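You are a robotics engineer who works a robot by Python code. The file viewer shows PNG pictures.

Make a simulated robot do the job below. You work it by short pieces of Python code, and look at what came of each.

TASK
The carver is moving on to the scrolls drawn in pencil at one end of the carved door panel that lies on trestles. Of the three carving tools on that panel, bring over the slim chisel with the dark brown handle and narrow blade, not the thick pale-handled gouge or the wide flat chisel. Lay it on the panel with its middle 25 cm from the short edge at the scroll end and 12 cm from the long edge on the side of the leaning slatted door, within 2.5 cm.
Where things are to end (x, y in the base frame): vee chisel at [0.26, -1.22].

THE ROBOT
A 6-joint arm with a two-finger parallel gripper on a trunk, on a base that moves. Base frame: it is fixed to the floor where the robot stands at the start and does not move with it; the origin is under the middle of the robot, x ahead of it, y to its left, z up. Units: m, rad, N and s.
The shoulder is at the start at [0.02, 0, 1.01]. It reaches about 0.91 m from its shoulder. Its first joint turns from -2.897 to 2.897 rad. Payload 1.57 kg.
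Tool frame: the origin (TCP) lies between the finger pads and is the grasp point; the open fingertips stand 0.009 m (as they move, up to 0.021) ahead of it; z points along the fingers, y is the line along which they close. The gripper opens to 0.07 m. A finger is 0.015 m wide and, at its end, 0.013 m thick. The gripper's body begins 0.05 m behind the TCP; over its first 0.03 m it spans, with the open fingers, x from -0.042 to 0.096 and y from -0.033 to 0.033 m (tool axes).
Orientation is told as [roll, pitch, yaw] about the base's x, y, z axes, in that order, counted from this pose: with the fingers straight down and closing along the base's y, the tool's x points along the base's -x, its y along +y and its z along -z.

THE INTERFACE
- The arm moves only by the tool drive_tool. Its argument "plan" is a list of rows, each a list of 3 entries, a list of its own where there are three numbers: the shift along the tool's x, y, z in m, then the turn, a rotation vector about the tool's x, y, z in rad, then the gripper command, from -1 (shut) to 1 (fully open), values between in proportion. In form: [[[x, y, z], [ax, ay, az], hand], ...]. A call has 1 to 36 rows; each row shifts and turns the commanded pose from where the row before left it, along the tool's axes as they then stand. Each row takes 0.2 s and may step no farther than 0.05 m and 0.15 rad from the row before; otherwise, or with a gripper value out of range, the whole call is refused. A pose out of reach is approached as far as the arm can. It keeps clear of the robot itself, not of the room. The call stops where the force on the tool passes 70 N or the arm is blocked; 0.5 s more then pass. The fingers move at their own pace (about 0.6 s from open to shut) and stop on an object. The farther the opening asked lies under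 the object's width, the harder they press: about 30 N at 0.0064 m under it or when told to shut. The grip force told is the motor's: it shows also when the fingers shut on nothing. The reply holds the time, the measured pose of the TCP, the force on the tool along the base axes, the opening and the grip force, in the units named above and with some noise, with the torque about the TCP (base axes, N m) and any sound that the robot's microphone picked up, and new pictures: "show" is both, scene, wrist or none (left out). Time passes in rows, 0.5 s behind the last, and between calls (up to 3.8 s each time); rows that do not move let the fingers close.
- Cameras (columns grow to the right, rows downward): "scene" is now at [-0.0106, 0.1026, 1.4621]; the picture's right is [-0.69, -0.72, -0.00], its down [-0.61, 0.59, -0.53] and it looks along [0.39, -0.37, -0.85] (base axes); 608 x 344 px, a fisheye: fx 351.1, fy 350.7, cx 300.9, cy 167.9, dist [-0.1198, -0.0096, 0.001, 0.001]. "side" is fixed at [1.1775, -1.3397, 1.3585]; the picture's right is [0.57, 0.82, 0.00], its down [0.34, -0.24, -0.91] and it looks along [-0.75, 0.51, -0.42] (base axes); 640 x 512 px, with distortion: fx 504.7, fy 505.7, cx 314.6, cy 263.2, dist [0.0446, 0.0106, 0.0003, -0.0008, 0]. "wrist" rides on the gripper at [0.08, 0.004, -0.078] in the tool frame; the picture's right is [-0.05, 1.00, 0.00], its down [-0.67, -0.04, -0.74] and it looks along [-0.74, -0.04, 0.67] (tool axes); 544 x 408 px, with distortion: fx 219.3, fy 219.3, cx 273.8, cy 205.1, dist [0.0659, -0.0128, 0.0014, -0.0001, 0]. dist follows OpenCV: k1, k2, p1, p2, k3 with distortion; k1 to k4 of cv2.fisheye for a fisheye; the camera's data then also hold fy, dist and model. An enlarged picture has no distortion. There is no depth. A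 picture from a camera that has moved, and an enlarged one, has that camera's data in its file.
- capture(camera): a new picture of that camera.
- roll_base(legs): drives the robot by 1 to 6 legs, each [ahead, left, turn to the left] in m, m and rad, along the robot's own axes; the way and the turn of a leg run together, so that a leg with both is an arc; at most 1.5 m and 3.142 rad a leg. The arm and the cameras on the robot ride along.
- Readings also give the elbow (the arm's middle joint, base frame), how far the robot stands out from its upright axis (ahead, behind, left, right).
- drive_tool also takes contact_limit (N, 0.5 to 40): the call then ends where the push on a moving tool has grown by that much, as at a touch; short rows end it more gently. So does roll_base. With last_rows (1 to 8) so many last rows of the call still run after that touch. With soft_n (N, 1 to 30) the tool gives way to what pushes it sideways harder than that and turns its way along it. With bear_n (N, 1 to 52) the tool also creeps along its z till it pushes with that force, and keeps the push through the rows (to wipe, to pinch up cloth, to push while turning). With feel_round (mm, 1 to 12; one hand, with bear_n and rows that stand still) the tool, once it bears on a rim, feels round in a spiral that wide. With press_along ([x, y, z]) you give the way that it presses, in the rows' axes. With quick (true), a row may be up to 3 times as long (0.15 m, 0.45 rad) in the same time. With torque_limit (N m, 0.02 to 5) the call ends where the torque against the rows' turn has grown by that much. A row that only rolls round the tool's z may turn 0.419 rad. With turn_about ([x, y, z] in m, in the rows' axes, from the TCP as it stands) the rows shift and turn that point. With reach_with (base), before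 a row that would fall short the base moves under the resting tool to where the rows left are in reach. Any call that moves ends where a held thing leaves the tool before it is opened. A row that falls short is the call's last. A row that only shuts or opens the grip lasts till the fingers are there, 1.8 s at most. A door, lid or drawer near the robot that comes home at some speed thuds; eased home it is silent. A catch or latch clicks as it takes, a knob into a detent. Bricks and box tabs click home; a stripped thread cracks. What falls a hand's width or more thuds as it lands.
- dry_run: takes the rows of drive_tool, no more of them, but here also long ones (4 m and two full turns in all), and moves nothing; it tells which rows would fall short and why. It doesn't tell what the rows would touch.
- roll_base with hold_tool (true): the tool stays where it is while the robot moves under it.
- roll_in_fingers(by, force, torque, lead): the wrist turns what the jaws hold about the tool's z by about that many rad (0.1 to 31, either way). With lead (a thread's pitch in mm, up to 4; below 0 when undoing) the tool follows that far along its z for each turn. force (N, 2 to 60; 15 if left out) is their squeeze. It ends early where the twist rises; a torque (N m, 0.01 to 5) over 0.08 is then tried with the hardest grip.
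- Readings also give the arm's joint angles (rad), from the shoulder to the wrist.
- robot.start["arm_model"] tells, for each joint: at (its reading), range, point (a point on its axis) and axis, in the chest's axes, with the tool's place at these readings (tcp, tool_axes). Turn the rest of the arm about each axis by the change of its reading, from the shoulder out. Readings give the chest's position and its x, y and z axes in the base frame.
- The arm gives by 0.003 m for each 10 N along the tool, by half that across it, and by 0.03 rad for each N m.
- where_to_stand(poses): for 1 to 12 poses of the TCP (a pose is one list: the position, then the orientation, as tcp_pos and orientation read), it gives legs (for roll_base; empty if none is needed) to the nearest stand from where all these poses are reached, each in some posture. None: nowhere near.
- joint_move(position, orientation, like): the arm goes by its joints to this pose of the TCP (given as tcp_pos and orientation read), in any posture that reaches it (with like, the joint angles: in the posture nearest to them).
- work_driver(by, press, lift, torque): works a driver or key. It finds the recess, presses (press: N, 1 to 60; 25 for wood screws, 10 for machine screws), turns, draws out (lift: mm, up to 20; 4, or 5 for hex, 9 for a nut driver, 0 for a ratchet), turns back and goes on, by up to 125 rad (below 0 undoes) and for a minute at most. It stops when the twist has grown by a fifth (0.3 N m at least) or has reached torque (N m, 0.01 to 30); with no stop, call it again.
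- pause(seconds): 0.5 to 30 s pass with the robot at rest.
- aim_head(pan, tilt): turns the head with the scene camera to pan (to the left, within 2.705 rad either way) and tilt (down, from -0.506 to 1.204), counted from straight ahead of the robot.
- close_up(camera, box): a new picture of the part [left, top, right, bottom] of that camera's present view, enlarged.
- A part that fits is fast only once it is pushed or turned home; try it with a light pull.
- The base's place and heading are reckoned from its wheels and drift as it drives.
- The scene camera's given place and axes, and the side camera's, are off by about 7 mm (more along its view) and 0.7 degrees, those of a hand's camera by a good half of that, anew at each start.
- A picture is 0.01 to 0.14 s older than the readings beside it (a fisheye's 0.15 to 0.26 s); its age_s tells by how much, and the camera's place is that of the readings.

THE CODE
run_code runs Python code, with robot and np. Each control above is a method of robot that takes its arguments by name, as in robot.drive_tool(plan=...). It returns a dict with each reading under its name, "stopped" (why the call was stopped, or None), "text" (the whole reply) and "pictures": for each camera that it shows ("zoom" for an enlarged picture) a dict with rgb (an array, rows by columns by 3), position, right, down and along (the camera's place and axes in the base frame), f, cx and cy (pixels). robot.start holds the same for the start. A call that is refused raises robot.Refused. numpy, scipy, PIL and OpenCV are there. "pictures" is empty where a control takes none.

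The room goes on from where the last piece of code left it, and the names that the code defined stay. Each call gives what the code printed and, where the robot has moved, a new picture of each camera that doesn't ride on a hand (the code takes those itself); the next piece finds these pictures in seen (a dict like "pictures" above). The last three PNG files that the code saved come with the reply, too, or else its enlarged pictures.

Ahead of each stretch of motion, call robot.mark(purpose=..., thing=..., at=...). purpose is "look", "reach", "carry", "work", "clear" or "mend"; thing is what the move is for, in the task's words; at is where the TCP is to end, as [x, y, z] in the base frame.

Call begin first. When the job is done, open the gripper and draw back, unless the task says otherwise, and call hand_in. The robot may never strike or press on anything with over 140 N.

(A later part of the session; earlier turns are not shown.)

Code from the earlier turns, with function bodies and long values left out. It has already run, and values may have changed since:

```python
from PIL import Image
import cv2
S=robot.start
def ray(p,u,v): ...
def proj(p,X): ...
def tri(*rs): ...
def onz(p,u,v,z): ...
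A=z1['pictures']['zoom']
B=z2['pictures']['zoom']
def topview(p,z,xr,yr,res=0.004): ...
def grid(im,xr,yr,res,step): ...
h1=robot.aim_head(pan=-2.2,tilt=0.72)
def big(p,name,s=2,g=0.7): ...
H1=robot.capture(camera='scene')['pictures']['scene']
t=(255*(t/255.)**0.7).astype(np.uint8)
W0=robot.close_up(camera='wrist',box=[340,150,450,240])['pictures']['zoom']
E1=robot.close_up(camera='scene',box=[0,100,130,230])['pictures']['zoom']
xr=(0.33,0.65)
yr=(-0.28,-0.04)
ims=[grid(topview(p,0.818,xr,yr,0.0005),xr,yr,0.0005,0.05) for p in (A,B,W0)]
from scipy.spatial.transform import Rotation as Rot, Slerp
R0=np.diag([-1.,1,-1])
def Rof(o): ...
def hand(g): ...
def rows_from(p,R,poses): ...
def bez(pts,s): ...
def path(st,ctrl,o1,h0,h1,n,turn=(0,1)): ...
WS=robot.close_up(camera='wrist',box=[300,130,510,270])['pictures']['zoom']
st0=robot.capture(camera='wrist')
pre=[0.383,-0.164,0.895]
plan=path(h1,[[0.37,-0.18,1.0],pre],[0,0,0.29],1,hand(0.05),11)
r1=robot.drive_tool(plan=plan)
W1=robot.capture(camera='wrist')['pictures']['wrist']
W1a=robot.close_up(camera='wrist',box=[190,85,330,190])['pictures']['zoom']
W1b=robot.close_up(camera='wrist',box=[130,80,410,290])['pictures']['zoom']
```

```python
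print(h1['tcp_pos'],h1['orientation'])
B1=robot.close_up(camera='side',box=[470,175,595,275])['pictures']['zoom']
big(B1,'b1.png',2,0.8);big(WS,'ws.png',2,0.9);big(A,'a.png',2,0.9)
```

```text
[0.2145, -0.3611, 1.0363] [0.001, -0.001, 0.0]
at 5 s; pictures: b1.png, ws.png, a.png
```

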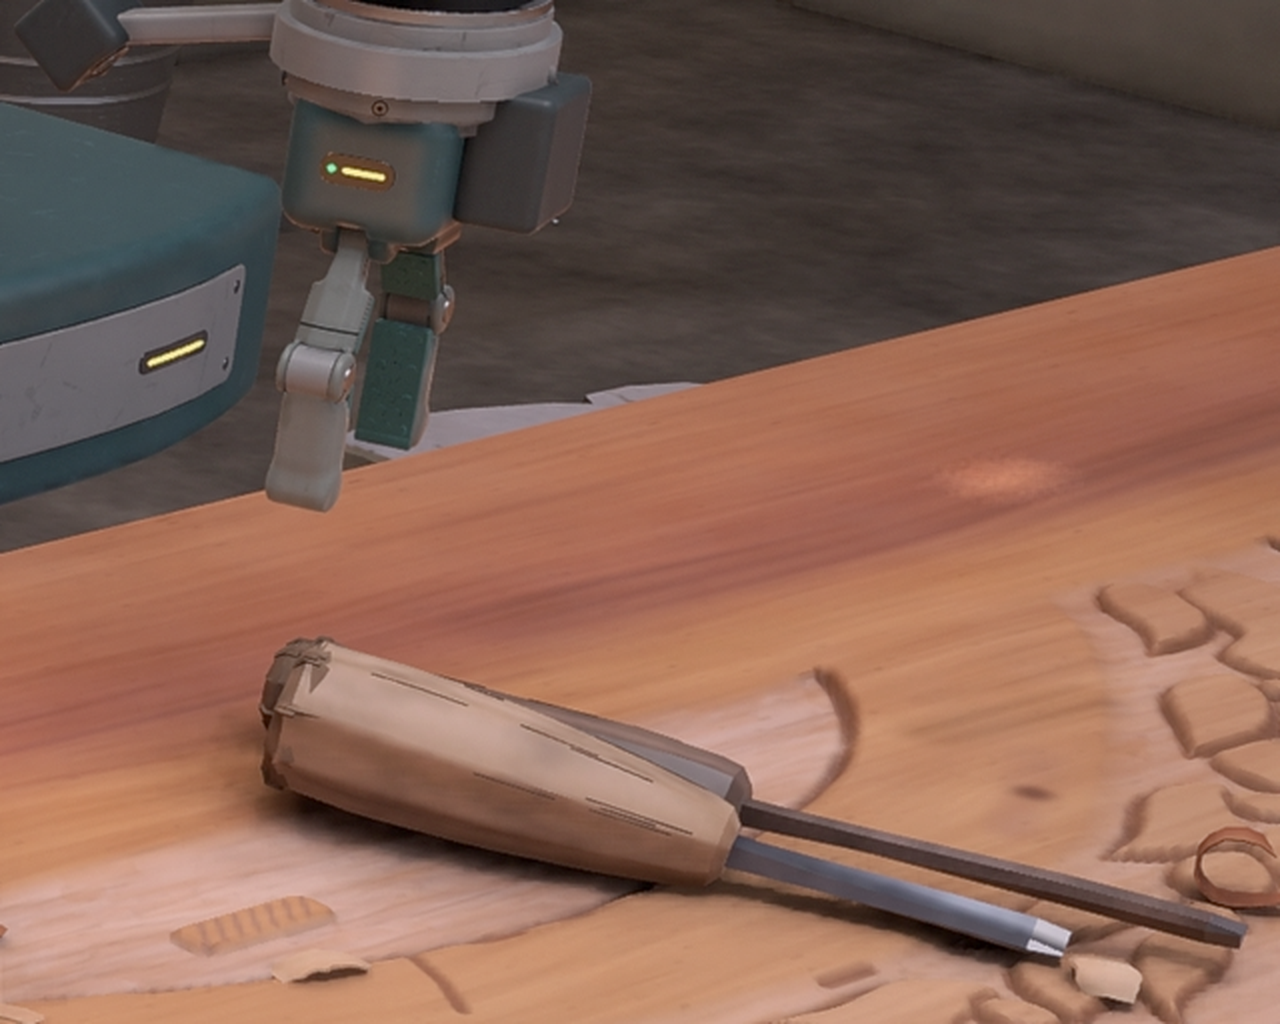

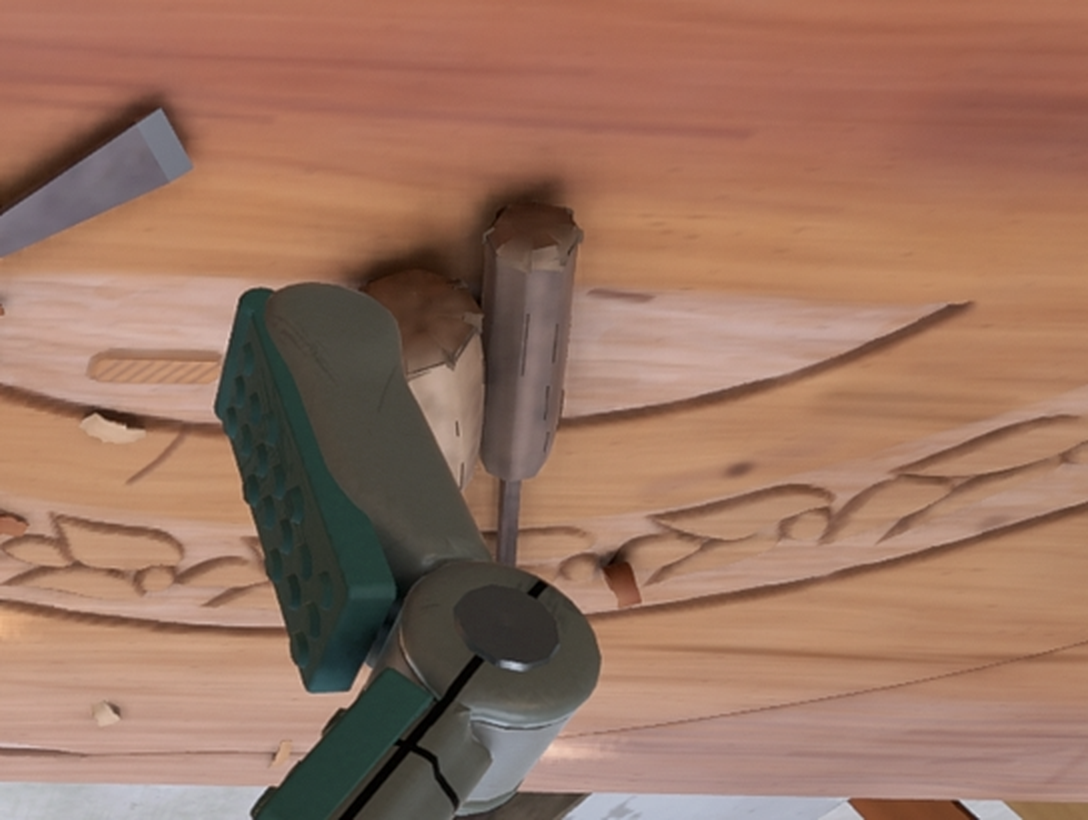

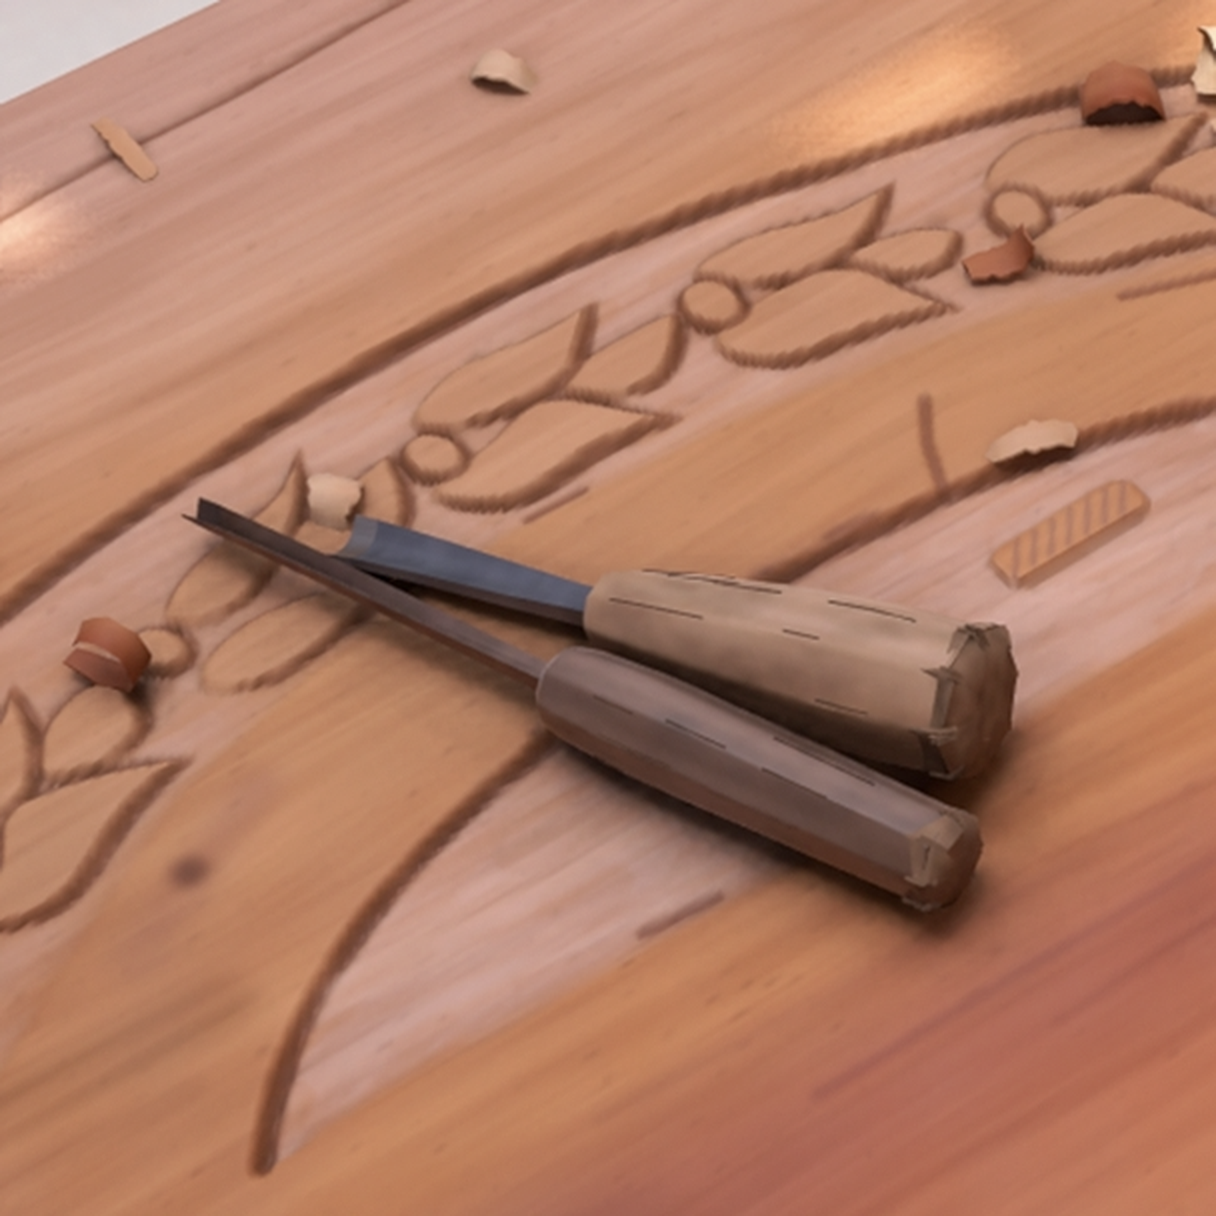

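```python
from scipy.optimize import least_squares
T0=(np.array(h1['tcp_pos']),Rof(h1['orientation']));T1=(np.array(r1['tcp_pos']),Rof(r1['orientation']))
views={'A':(A,'scene',None),'B1':(B1,'side',None),'WS':(WS,'wrist',T0),'W1':(W1,'wrist',T1),'W1a':(W1a,'wrist',T1),'W1b':(W1b,'wrist',T1)}
F={ 'groove':(1,{'A':(262,1170),'B1':(820,671),'WS':(968,304),'W1':(843,381)}),
 'knot':(1,{'A':(189,871),'B1':(1032,793),'WS':(738,469)}),
 'scr':(1,{'A':(924,397),'B1':(465,1011),'WS':(128,482),'W1b':(100,465)}),
 'hatch':(1,{'A':(1071,532),'B1':(253,924),'W1':(296,303)}),
 'm1':(1,{'A':(721,897),'WS':(590,293),'W1b':(692,301)}),
 'm2':(1,{'A':(639,936),'WS':(652,298),'W1b':(770,331)}),
 'be1':(1,{'A':(434,457),'W1b':(449,649)}),'be2':(1,{'A':(713,305),'WS':(155,579)}),
 'be0':(1,{'A':(165,650),'WS':(580,568),'W1b':(690,670)}),
 'tip':(0,{'A':(194,510),'B1':(1243,930),'W1b':(599,714)}),
 'chip':(0,{'A':(503,73),'WS':(106,713),'W1b':(183,750)}),
 'c1a':(0,{'W1b':(556,276),'WS':(528,314),'A':(901,785)}),'c1b':(0,{'W1b':(563,389),'WS':(524,375),'A':(776,736)}),
 'c2a':(0,{'W1b':(603,308),'WS':(558,324),'A':(845,805)}),'c2b':(0,{'W1b':(604,376),'WS':(555,364),'A':(763,768)}),
 'c3a':(0,{'W1b':(603,416),'WS':(547,386),'A':(725,747)}),'c3b':(0,{'W1b':(603,469),'WS':(545,420),'A':(666,720)}),
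 'g1a':(0,{'W1b':(486,340),'A':(866,712)}),'g1b':(0,{'W1b':(500,386),'A':(815,701)}),
 'g2a':(0,{'W1b':(451,436),'A':(819,638),'WS':(457,421)}),'g2b':(0,{'W1b':(459,462),'A':(783,631),'WS':(458,436)})}
def corr(p,e,Rt=None):
    dp,dr=e[:3],e[3:]
    if Rt is not None: dp,dr=Rt@dp,Rt@dr
    M=Rot.from_rotvec(dr).as_matrix();q=dict(p)
    q['position']=p['position']+dp
    for k in('right','down','along'):q[k]=M@p[k]
    return q
px=lambda uv:np.array(uv)/2-0.25
names=list(F)
X0=[tri(*[ray(views[v][0],*px(uv)) for v,uv in F[n][1].items()])[0] for n in names]
g=0.0511/2
pads=[('W1b',1,-1,0,(360,367)),('W1b',-1,-1,0,(386,440)),('W1b',1,-1,1,(310,562)),('W1b',-1,-1,1,(339,629)),
      ('W1b',1,1,0,(755,349)),('W1b',-1,1,0,(741,428)),('W1b',1,1,1,(806,546)),('W1b',-1,1,1,(790,617)),
      ('B1',1,1,0,(356,438)),('B1',-1,1,0,(409,449)),('B1',1,1,1,(377,319)),('B1',-1,1,1,(428,328))]
def cams(x):
    E={'scene':x[:6],'side':x[6:12],'wrist':x[12:18]}
    return {k:corr(p,E[c],None if T is None else T[1]) for k,(p,c,T) in views.items()}
def res(x):
    V=cams(x);r=[]
    zt,ztip,ztop,hw=x[18:22];X=x[22:].reshape(-1,3)
    for n,P in zip(names,X):
        if F[n][0]: r.append([(P[2]-zt)/0.0004])
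        for v,uv in F[n][1].items():
            o,d=ray(V[v],*px(uv));r.append(np.cross(P-o,d)/0.0007)
    for v,sx,sy,top,uv in pads:
        P=T1[0]+T1[1]@np.array([sx*hw,sy*g,ztop if top else ztip]);o,d=ray(V[v],*px(uv));r.append(np.cross(P-o,d)/0.0007)
    r.append(x[:18]/np.array([.007]*3+[.012]*3+[.007]*3+[.012]*3+[.004]*3+[.007]*3));r.append([(hw-0.0072)/0.0005])
    return np.concatenate(r)
x0=np.r_[np.zeros(18),0.802,0.015,-0.015,0.0072,np.ravel(X0)]
sol=least_squares(res,x0,loss='soft_l1',x_scale=0.001);x=sol.x
print('rms',np.sqrt(np.mean(sol.fun**2)),np.abs(sol.fun).max());print(x[:18].reshape(3,6),x[18:22])
ERR={'scene':x[:6],'side':x[6:12],'wrist':x[12:18]};ZT=x[18]
V=cams(x)
ax=np.array([np.cos(.291),np.sin(.291),0]);lat=np.array([-ax[1],ax[0],0])
loc=lambda P:np.array([(P-T1[0])@ax,(P-T1[0])@lat,P[2]-ZT])
for n,P in zip(names,x[22:].reshape(-1,3)): print(n,P,loc(P))
for n,o in {'vee butt centre':{'W1a':(668,190),'WS':(534,222),'A':(958,868)},'gouge butt centre':{'W1a':(285,440),'WS':(420,315),'A':(990,700)},'gouge fray':{'W1a':(462,490),'WS':(478,320),'A':(938,740)},'gouge fray top':{'W1a':(330,590),'WS':(452,362),'A':(942,675)},'vee fray':{'W1a':(724,300),'A':(918,842),'WS':(563,255)}}.items():
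    P,e=tri(*[ray(V[v],*px(uv)) for v,uv in o.items()]);print(n,P,loc(P),e)
for uv in [(545,280),(803,290),(575,560),(805,560),(598,810),(806,810)]: print(uv,loc(onz(V['W1a'],*px(uv),ZT+0.018)))
for uv,z in [((350,318),0.003),((470,370),0.014),((215,340),0.003)]: print(uv,loc(onz(V['W1a'],*px(uv),ZT+z)))
```

```text
rms 0.6207613443774652 3.715672473649948
[[ 0.0031  0.0026  0.0045  0.0037  0.0064  0.0105]
 [ 0.0034  0.0012 -0.0021  0.0005  0.003  -0.0021]
 [ 0.0015 -0.0008  0.0007  0.004  -0.0019  0.0008]] [ 0.8013  0.0114 -0.0218  0.0071]
groove [0.4338 0.0083 0.8013] [0.0937 0.151  0.0001]
knot [ 0.5193 -0.0279  0.8016] [0.1653 0.0918 0.0004]
scr [ 0.5165 -0.2693  0.8014] [ 0.0934 -0.1386  0.0002]
hatch [ 0.4517 -0.2669  0.801 ] [ 0.032  -0.1177 -0.0003]
m1 [ 0.4223 -0.1223  0.8011] [ 0.0453  0.0292 -0.0001]
m2 [ 0.4264 -0.1     0.8011] [ 0.0556  0.0494 -0.0002]
be1 [ 0.5927 -0.1564  0.8013] [ 0.1988 -0.0523 -0.    ]
be2 [ 0.5861 -0.249   0.8012] [ 0.1658 -0.1391 -0.0001]
be0 [ 0.5855 -0.0637  0.8014] [0.2185 0.0385 0.0001]
tip [ 0.6107 -0.0934  0.8124] [0.2341 0.0028 0.0111]
chip [ 0.7017 -0.2601  0.8042] [ 0.2734 -0.1829  0.0029]
c1a [ 0.3987 -0.1631  0.8349] [ 0.011  -0.0031  0.0337]
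c1b [ 0.4317 -0.152   0.8304] [ 0.0458 -0.0019  0.0291]
c2a [ 0.4059 -0.1506  0.8323] [0.0214 0.0068 0.0311]
c2b [ 0.4266 -0.1438  0.83  ] [0.0432 0.0074 0.0288]
c3a [ 0.4388 -0.1411  0.8289] [0.0557 0.0064 0.0277]
c3b [ 0.4558 -0.1359  0.829 ] [0.0735 0.0066 0.0277]
g1a [ 0.4189 -0.1711  0.8354] [ 0.028  -0.0166  0.0342]
g1b [ 0.433  -0.1657  0.8319] [ 0.0431 -0.0154  0.0306]
g2a [ 0.4407 -0.1746  0.8417] [ 0.0479 -0.0262  0.0404]
g2b [ 0.4505 -0.1709  0.8396] [ 0.0583 -0.0254  0.0383]
vee butt centre [ 0.3773 -0.1641  0.8179] [-0.0098  0.0021  0.0167] [0.0004, 0.0009, 0.0005]
gouge butt centre [ 0.4011 -0.1958  0.8335] [ 0.0039 -0.0351  0.0323] [0.001, 0.0016, 0.0014]
gouge fray [ 0.401  -0.1785  0.8353] [ 0.0087 -0.0185  0.034 ] [0.001, 0.0005, 0.0005]
gouge fray top [ 0.4082 -0.188   0.8458] [ 0.0129 -0.0297  0.0446] [0.0006, 0.0004, 0.0003]
vee fray [ 0.3823 -0.1576  0.8284] [-0.0032  0.0069  0.0271] [0.0009, 0.0017, 0.0011]
(545, 280) [-0.0021 -0.0103  0.018 ]
(803, 290) [0.0002 0.0141 0.018 ]
(575, 560) [ 0.0299 -0.0102  0.018 ]
(805, 560) [0.0312 0.0147 0.018 ]
(598, 810) [ 0.0675 -0.0107  0.018 ]
(806, 810) [0.0688 0.0152 0.018 ]
(350, 318) [ 0.0086 -0.0327  0.003 ]
(470, 370) [ 0.009  -0.0192  0.014 ]
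(215, 340) [ 0.0103 -0.0476  0.003 ]
at 5 s; pictures: none, as the robot has not moved
```

```python
for n in ('c1a','c2a'): F[n]=(0,{k:v for k,v in F[n][1].items() if k!='A'})
sol=least_squares(res,x,loss='soft_l1',x_scale=0.001);x=sol.x
print('rms',np.sqrt(np.mean(sol.fun**2)),np.abs(sol.fun).max());print(x[:18].reshape(3,6),x[18:22])
ERR={'scene':x[:6],'side':x[6:12],'wrist':x[12:18]};ZT=x[18];V=cams(x)
for n,P in zip(names,x[22:].reshape(-1,3)):
    if not F[n][0]: print(n,loc(P))
glob=lambda a,l,z:np.array([*(T1[0]+a*ax+l*lat)[:2],ZT+z])
def octa(c,r,yaw,pit):
    d=np.array([np.cos(yaw)*np.cos(pit),np.sin(yaw)*np.cos(pit),-np.sin(pit)]);e=np.array([-np.sin(yaw),np.cos(yaw),0]);u=np.cross(d,e)
    return np.array([glob(*(np.array(c)+r/np.cos(np.pi/8)*(np.sin(t)*e+np.cos(t)*u))) for t in np.radians(np.arange(-22.5,330,45))])
vee=[(613,252),(718,250),(797,238),(783,175),(712,146),(628,147),(560,187),(540,250)]
gou=[(172,600),(335,585),(474,470),(468,375),(352,318),(220,338),(114,422),(75,535)]
fits={}
for n,pts,yaw,pit,c0 in [('vee',vee,0,0.0,[-0.005,0.002,0.014,0.012]),('gouge',gou,0.125,0.1,[0.01,-0.038,0.023,0.02])]:
    f=lambda q:np.r_[(proj(V['W1a'],octa(q[:3],q[3],yaw,pit))-px(pts)).ravel(),(q[2]-q[3]-0.002)*3000]
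    s=least_squares(f,c0,x_scale=0.001);fits[n]=(s.x,yaw,pit);print(n,s.x,np.abs(s.fun).max())
ims=[]
for k in ('A','W1a','B1'):
    im=cv2.resize((255*(V[k]['rgb']/255.)**0.7).astype(np.uint8),None,fx=2,fy=2,interpolation=cv2.INTER_CUBIC)
    for q,yaw,pit in fits.values():
        cv2.polylines(im,[np.round(proj(V[k],octa(q[:3],q[3],yaw,pit))*2+0.5).astype(np.int32)],True,(0,255,0),1)
    if k=='A': im=cv2.resize(im[560:980,760:1100],None,fx=2.5,fy=2.5)
    if k=='B1': im=cv2.resize(im[560:880,180:520],None,fx=2.5,fy=2.5)
    Image.fromarray(im).save(k+'.png')
```

```text
rms 0.4368235062861795 1.768086010079869
[[ 0.0009  0.0002  0.0051  0.0066  0.0047  0.0115]
 [ 0.0036  0.0006 -0.0019  0.      0.0035 -0.0024]
 [ 0.0014 -0.0007  0.0009  0.0041 -0.0016  0.0014]] [ 0.801   0.0116 -0.0217  0.0071]
tip [0.2342 0.0026 0.0112]
chip [ 0.2738 -0.1833  0.0026]
c1a [ 0.0178 -0.0018  0.0276]
c1b [ 0.0454 -0.0021  0.0294]
c2a [0.0257 0.0074 0.0277]
c2b [0.0429 0.0072 0.029 ]
c3a [0.0554 0.0063 0.0279]
c3b [0.0732 0.0064 0.0279]
g1a [ 0.0272 -0.0164  0.0351]
g1b [ 0.0423 -0.0153  0.0314]
g2a [ 0.0476 -0.0263  0.0407]
g2b [ 0.058  -0.0256  0.0386]
vee [-0.0065  0.0017  0.0133  0.0113] 8.550486227814417
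gouge [ 0.0124 -0.0387  0.0218  0.0198] 9.328600241908475
at 5 s; pictures: A.png, W1a.png, B1.png
```

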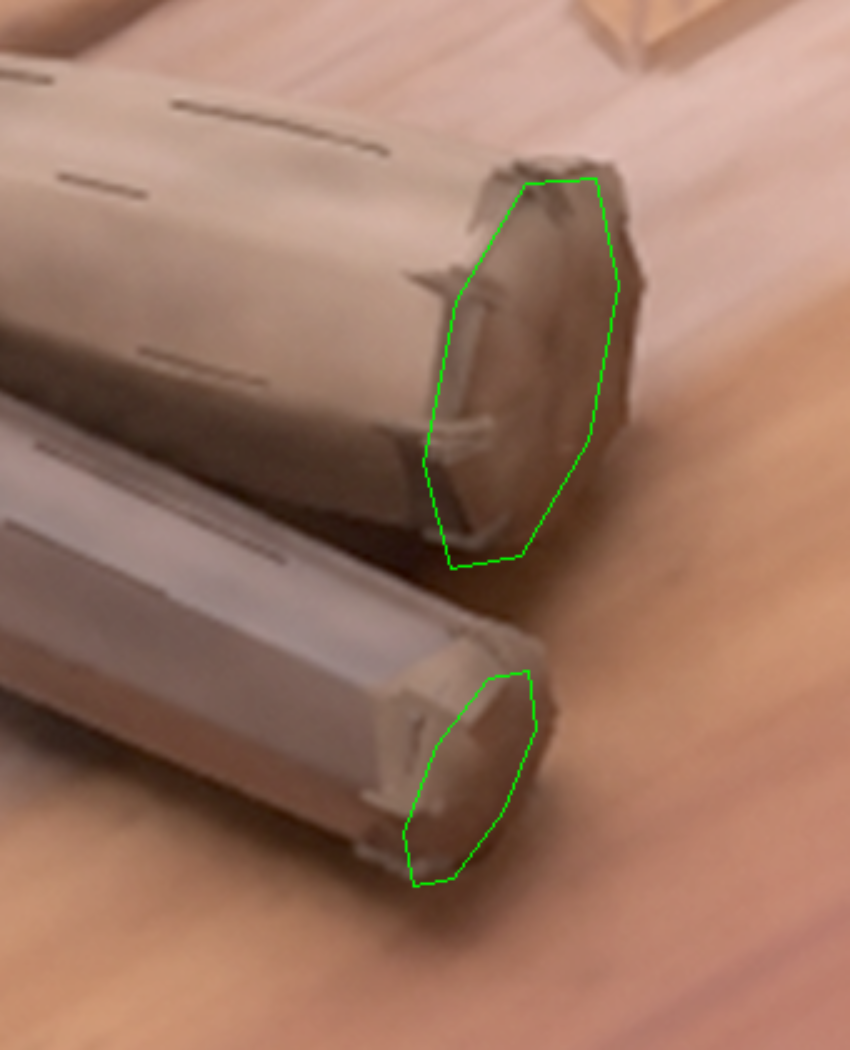

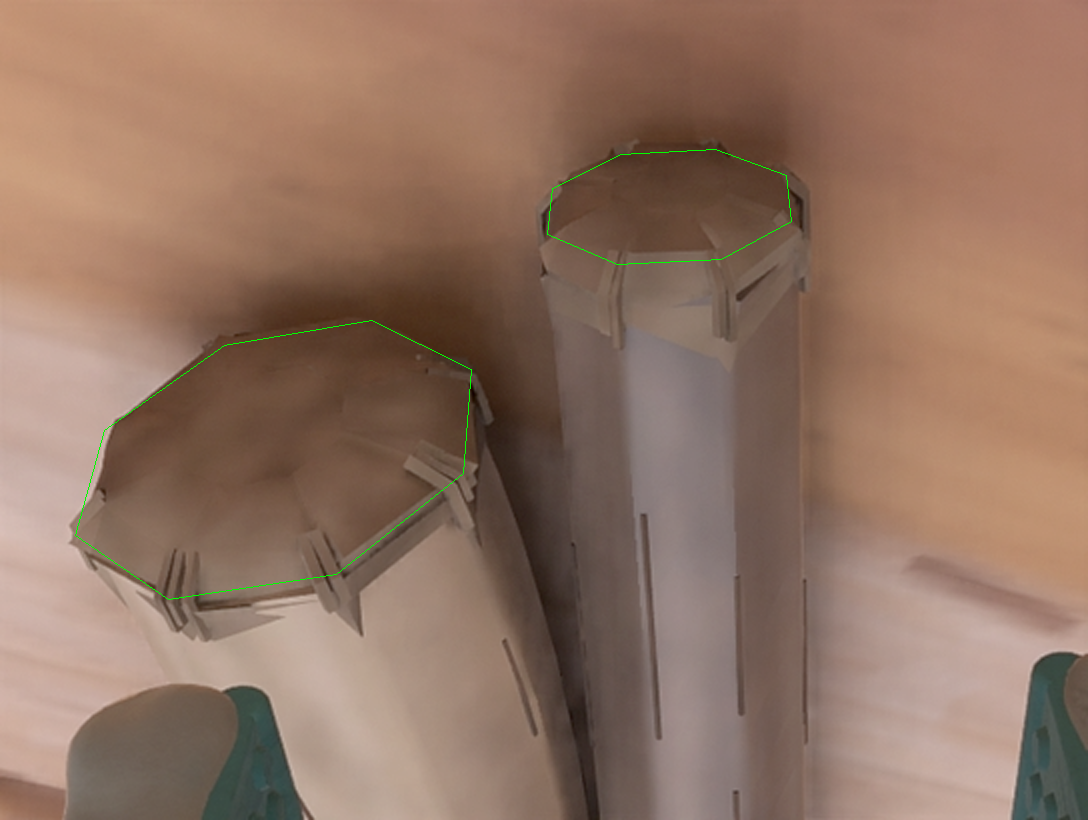

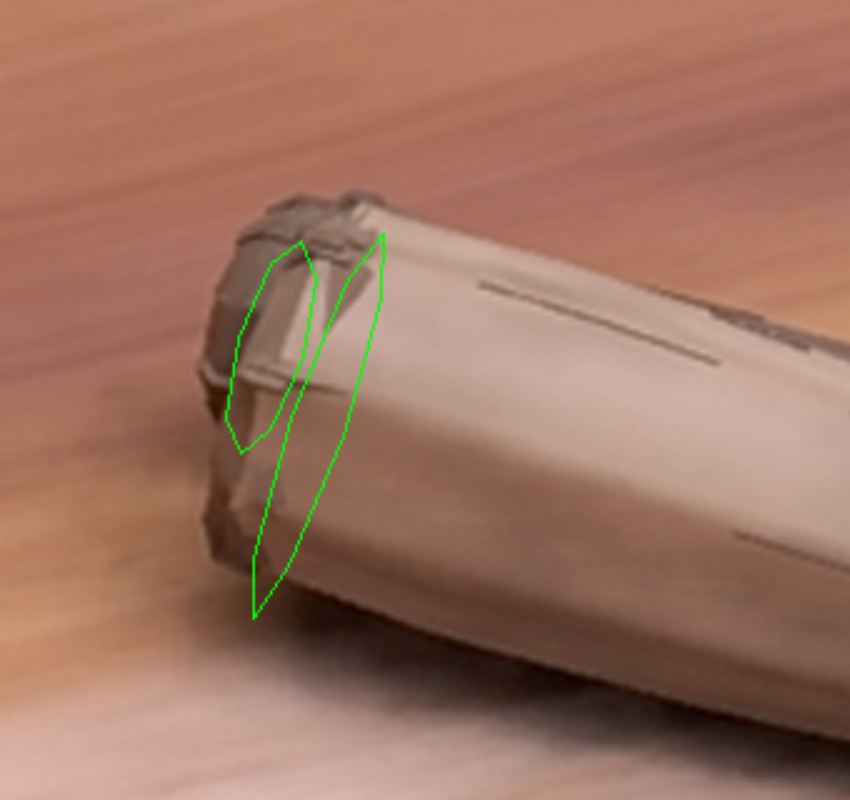

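```python
# pad end at full opening, as a check on the height
for uv,sx in [((243,293),1),((215,410),-1)]:
    o,d=ray(V['WS'],*px(uv));o=T0[1].T@(o-T0[0]);d=T0[1].T@d
    print('open pad corner',o+d*(sx*0.0071-o[0])/d[0])
G=glob(-0.003,0.002,0);G[2]=0.821
mid=G.copy();mid[2]=0.860
robot.mark(purpose='reach',thing='slim chisel with the dark brown handle',at=G.tolist())
r2=robot.drive_tool(plan=path(r1,[mid],[0,0,0.294],hand(0.05),hand(0.034),4))
print(r2['text'],loc(np.array(r2['tcp_pos'])))
def wz(r,box):
    p=robot.close_up(camera='wrist',box=box)['pictures']['zoom'];return corr(p,ERR['wrist'],Rof(r['orientation']))
def sz(box):
    return corr(robot.close_up(camera='side',box=box)['pictures']['zoom'],ERR['side'])
W2=wz(r2,[180,105,340,225]);B2=sz([480,205,555,265])
im=cv2.resize((255*(W2['rgb']/255.)**0.8).astype(np.uint8),None,fx=2,fy=2,interpolation=cv2.INTER_CUBIC)
for c,r,yw,pt in [([-0.0075,0.0017,0.0155],0.0113,0,0),([0.0105,-0.038,0.025],0.0198,.125,.1)]:
    cv2.polylines(im,[np.round(proj(W2,octa(c,r,yw,pt))*2+0.5).astype(np.int32)],True,(0,255,0),1)
Image.fromarray(im).save('w2.png');big(B2,'b2.png',2,0.8)
```

```text
open pad corner [0.0071 0.0341 0.0046]
open pad corner [-0.0071  0.0337  0.0034]
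clock: 6.4
tcp_pos: [0.3823, -0.1619, 0.8601]
orientation: [0.001, 0.004, 0.288]
contact_force: [-0.6, -0.3, -0.2]
torque: [0.0, -0.04, -0.05]
finger_gap: 0.034
grasp_force: 0.0
joint angles: [0.419, 0.389, 0.0, 2.18, -0.003, 0.578, -0.703]
elbow: [0.1771, -0.0698, 1.3301]
joints allow a turn about the tool's z of: [3.665, -2.269]
robot x, y, heading: [0.0027, 0.002, -0.002]
stands out: [0.441, 0.346, 0.315, 0.315]
chest position: [-0.0025, -0.0008, 1.0101]
chest axes: [[1.0, 0.0, 0.0019], [0.0, 1.0, 0.0], [-0.0019, 0.0, 1.0]]
head pan, tilt: [-2.203, 0.721] [-0.0044  0.0028  0.0591]
at 6 s; pictures: scene, side, w2.png, b2.png
```

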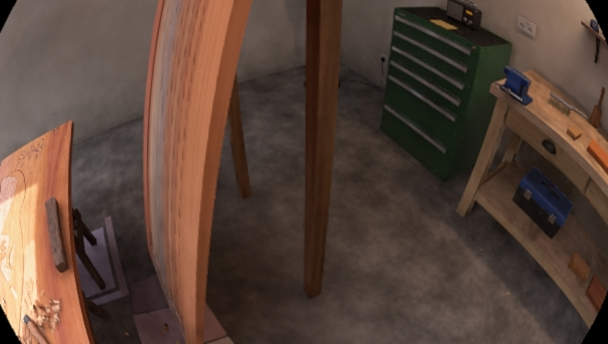

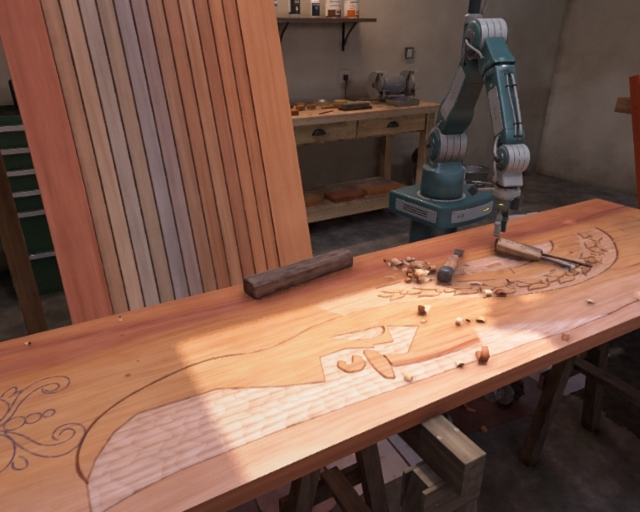

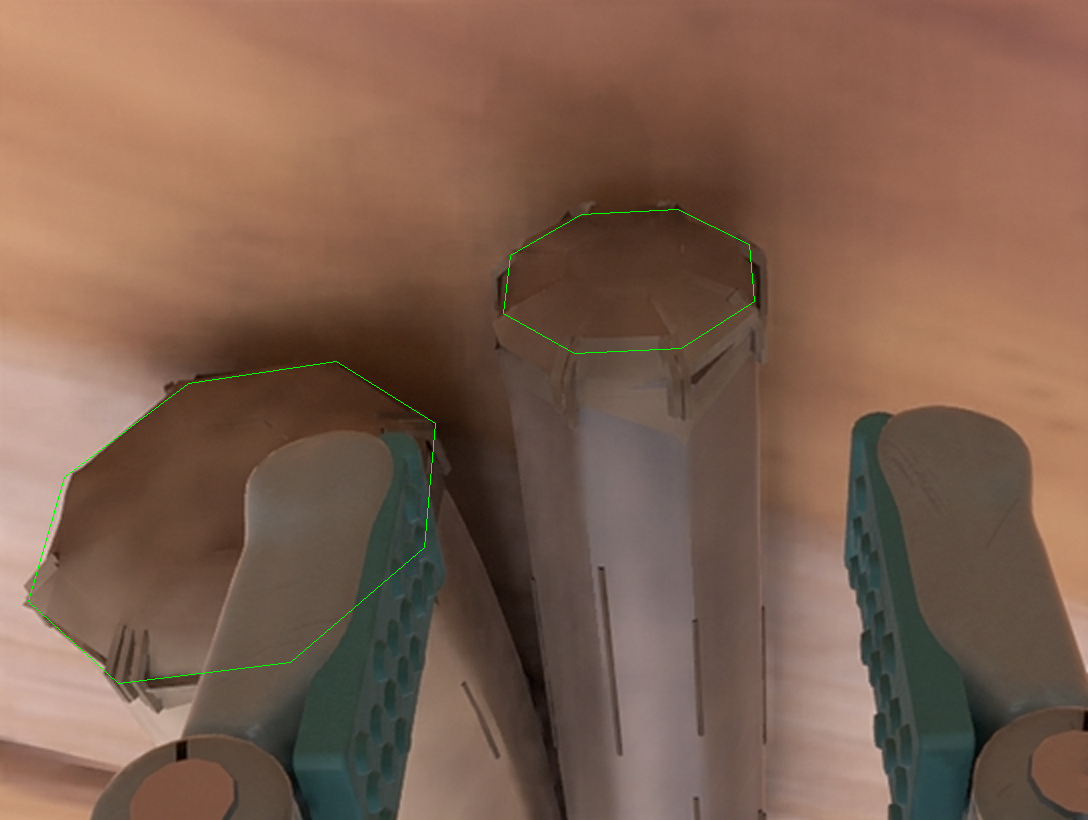

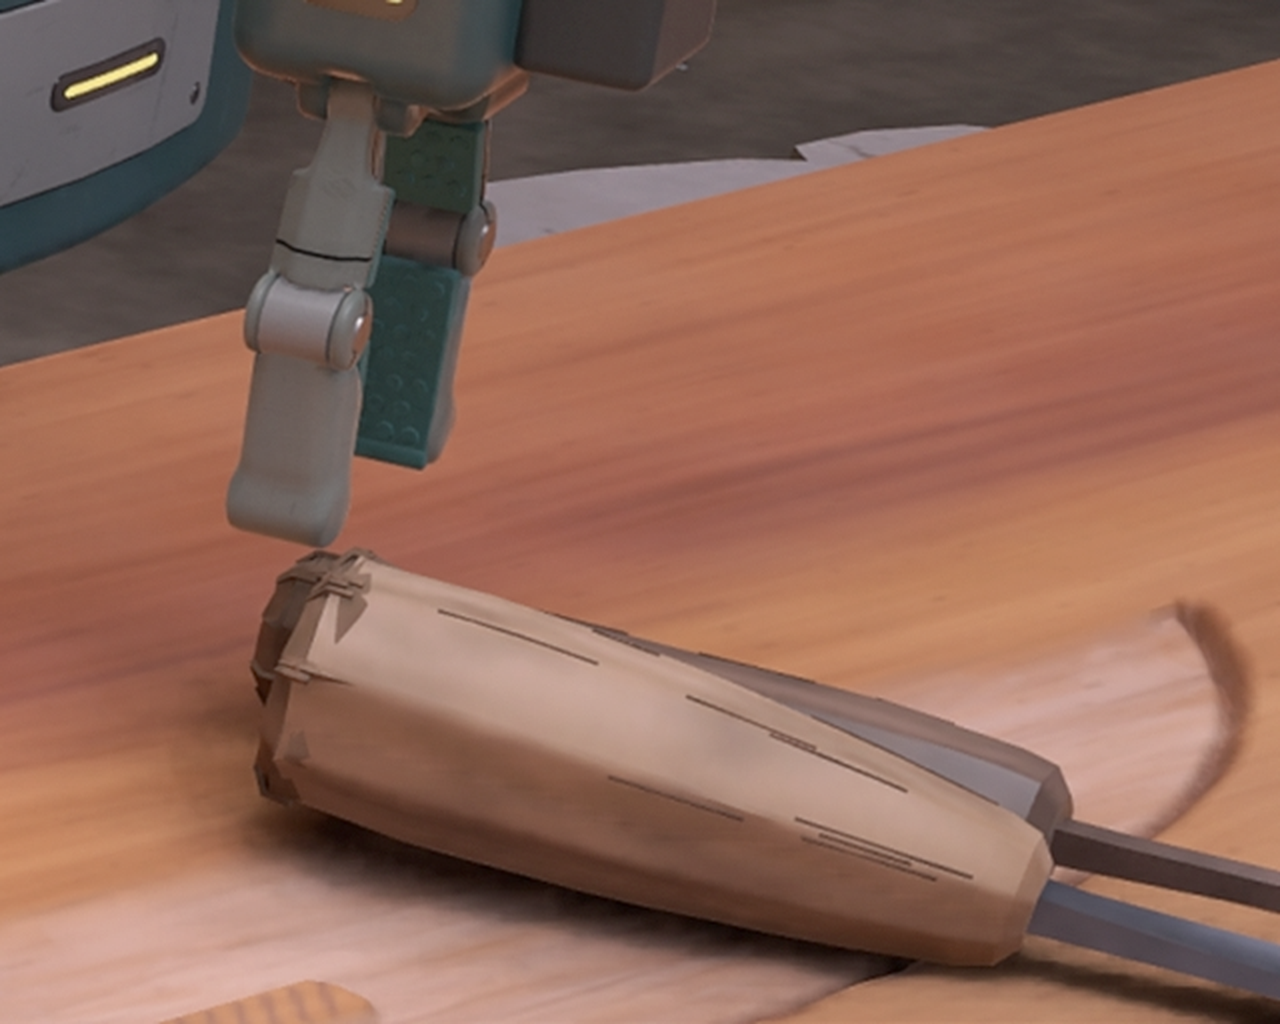

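```python
G=glob(-0.0028,0.0021,0);G[2]=0.823
r3=robot.drive_tool(plan=path(r2,[G],[0.0,0.003,0.291],hand(0.034),hand(0.034),4),contact_limit=4)
print(r3['text'],loc(np.array(r3['tcp_pos'])))
W3=wz(r3,[180,125,340,245]);B3=sz([480,205,555,265])
im=cv2.resize((255*(W3['rgb']/255.)**0.7).astype(np.uint8),None,fx=2,fy=2,interpolation=cv2.INTER_CUBIC)
for c,r,yw,pt in [([-0.0075,0.0017,0.0155],0.0113,0,0),([0.0105,-0.038,0.025],0.0198,.125,.1)]:
    cv2.polylines(im,[np.round(proj(W3,octa(c,r,yw,pt))*2+0.5).astype(np.int32)],True,(0,255,0),1)
Image.fromarray(im).save('w2.png');big(B3,'b2.png',2,0.8)
```

```text
clock: 8.2
tcp_pos: [0.3827, -0.1624, 0.8224]
orientation: [0.001, 0.002, 0.296]
contact_force: [-0.4, -0.1, -0.4]
torque: [0.04, 0.0, -0.02]
finger_gap: 0.034
grasp_force: 0.1
joint angles: [0.421, 0.482, 0.0, 2.18, -0.003, 0.483, -0.714]
elbow: [0.2045, -0.0822, 1.3145]
joints allow a turn about the tool's z of: [3.665, -2.269]
robot x, y, heading: [0.0027, 0.002, -0.002]
stands out: [0.442, 0.346, 0.315, 0.315]
chest position: [-0.0024, -0.0008, 1.0101]
chest axes: [[1.0, 0.0, 0.0019], [0.0, 1.0, 0.0], [-0.0019, 0.0, 1.0]]
head pan, tilt: [-2.203, 0.721] [-0.0041  0.0022  0.0214]
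at 8 s; pictures: scene, side, w2.png, b2.png
```

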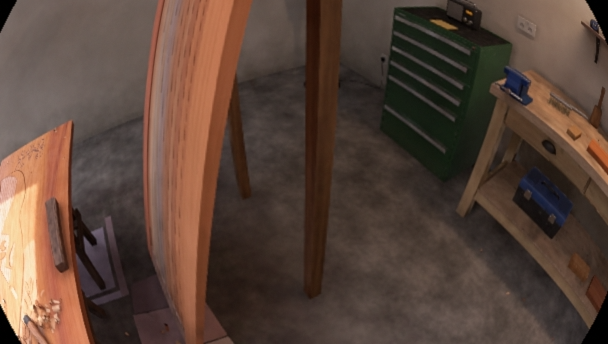

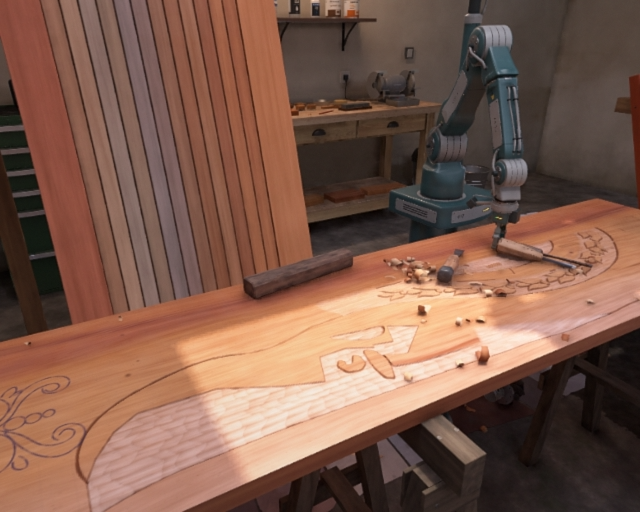

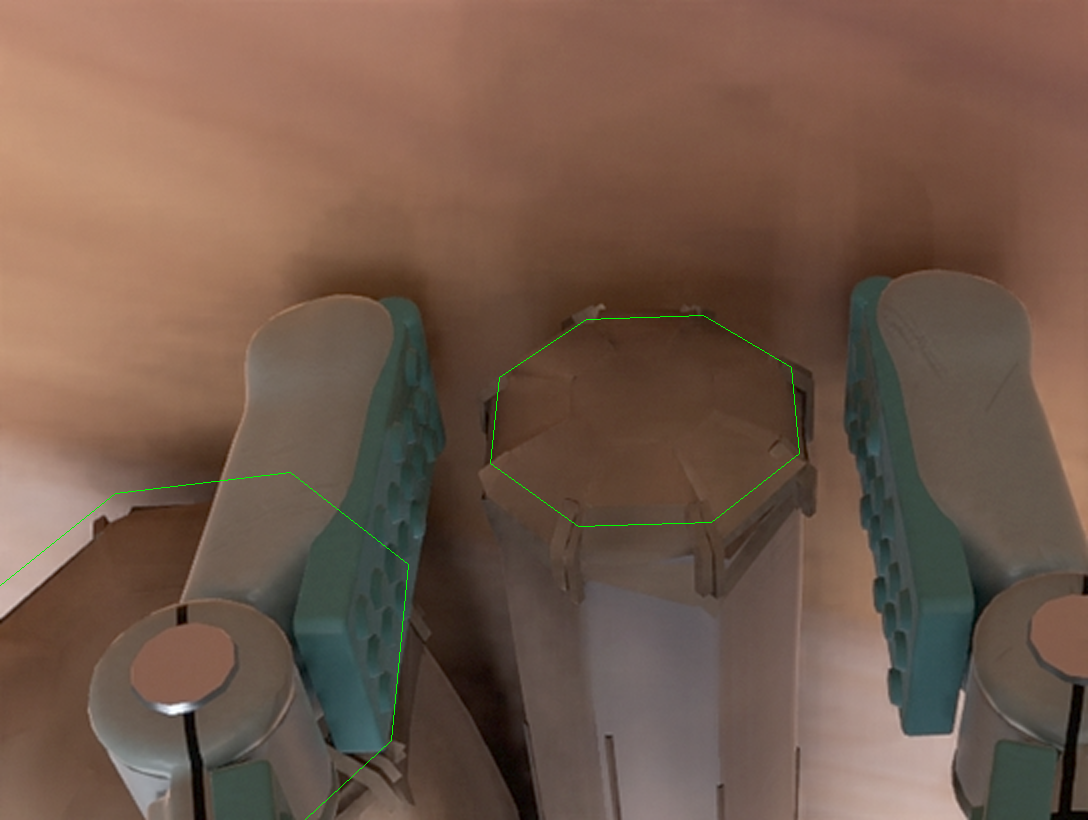

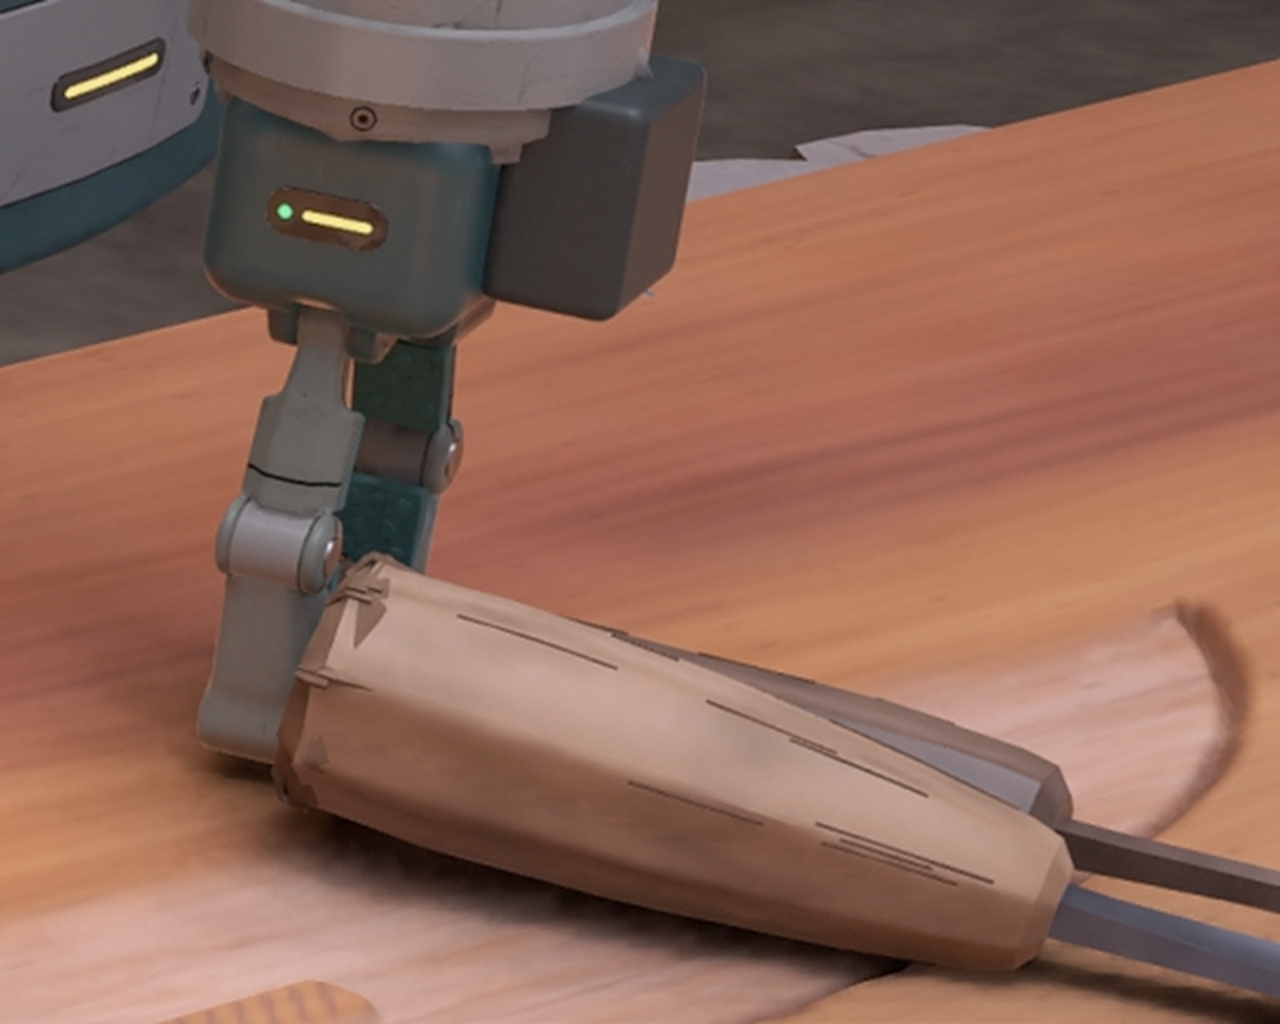

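```python
r4=robot.drive_tool(plan=[[[0,0,0],[0,0,0],-1]])
print(r4['text'])
W4=wz(r4,[190,150,370,300])
if 0.018<r4['finger_gap']<0.028:
    up=np.array(r4['tcp_pos'])+np.array([0,0,0.06])+0.012*lat
    robot.mark(purpose='carry',thing='slim chisel with the dark brown handle',at=up.tolist())
    r5=robot.drive_tool(plan=path(r4,[np.array(r4['tcp_pos'])+[0,0,0.025],up],r4['orientation'],-1,-1,5))
    print(r5['text'])
    W5=wz(r5,[190,150,370,300]);B5=sz([480,190,605,290])
    Image.fromarray(np.hstack([(255*(w['rgb']/255.)**0.7).astype(np.uint8) for w in (W4,W5)])).save('w2.png');big(B5,'b2.png',2,0.8)
```

```text
clock: 8.7
tcp_pos: [0.383, -0.164, 0.8226]
orientation: [-0.007, -0.003, 0.295]
contact_force: [0.3, 0.4, -0.4]
mean force: [0.18, 0.14, 0.27]
torque: [-0.02, 0.02, 0.0]
finger_gap: 0.0236
grasp_force: 30.1
joint angles: [0.421, 0.478, 0.0, 2.185, -0.007, 0.471, -0.71]
elbow: [0.2045, -0.0836, 1.3117]
joints allow a turn about the tool's z of: [3.665, -2.269]
robot x, y, heading: [0.0027, 0.002, -0.002]
stands out: [0.44, 0.346, 0.315, 0.315]
chest position: [-0.0024, -0.0008, 1.0101]
chest axes: [[1.0, 0.0, 0.0019], [0.0, 1.0, 0.0], [-0.0019, 0.0, 1.0]]
head pan, tilt: [-2.203, 0.721]
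clock: 10.4
tcp_pos: [0.3792, -0.1526, 0.8839]
orientation: [-0.002, -0.007, 0.3]
contact_force: [0.5, -0.2, -0.4]
torque: [0.0, 0.12, 0.0]
finger_gap: 0.0236
grasp_force: 30.1
joint angles: [0.401, 0.321, 0.0, 2.194, 0.003, 0.621, -0.702]
elbow: [0.1587, -0.0595, 1.3438]
joints allow a turn about the tool's z of: [3.665, -2.269]
robot x, y, heading: [0.0027, 0.002, -0.002]
stands out: [0.436, 0.346, 0.315, 0.315]
chest position: [-0.0025, -0.0007, 1.0101]
chest axes: [[1.0, 0.0, 0.0019], [0.0, 1.0, -0.0001], [-0.0019, 0.0001, 1.0]]
head pan, tilt: [-2.203, 0.721]
at 10 s; pictures: scene, side, w2.png, b2.png
```

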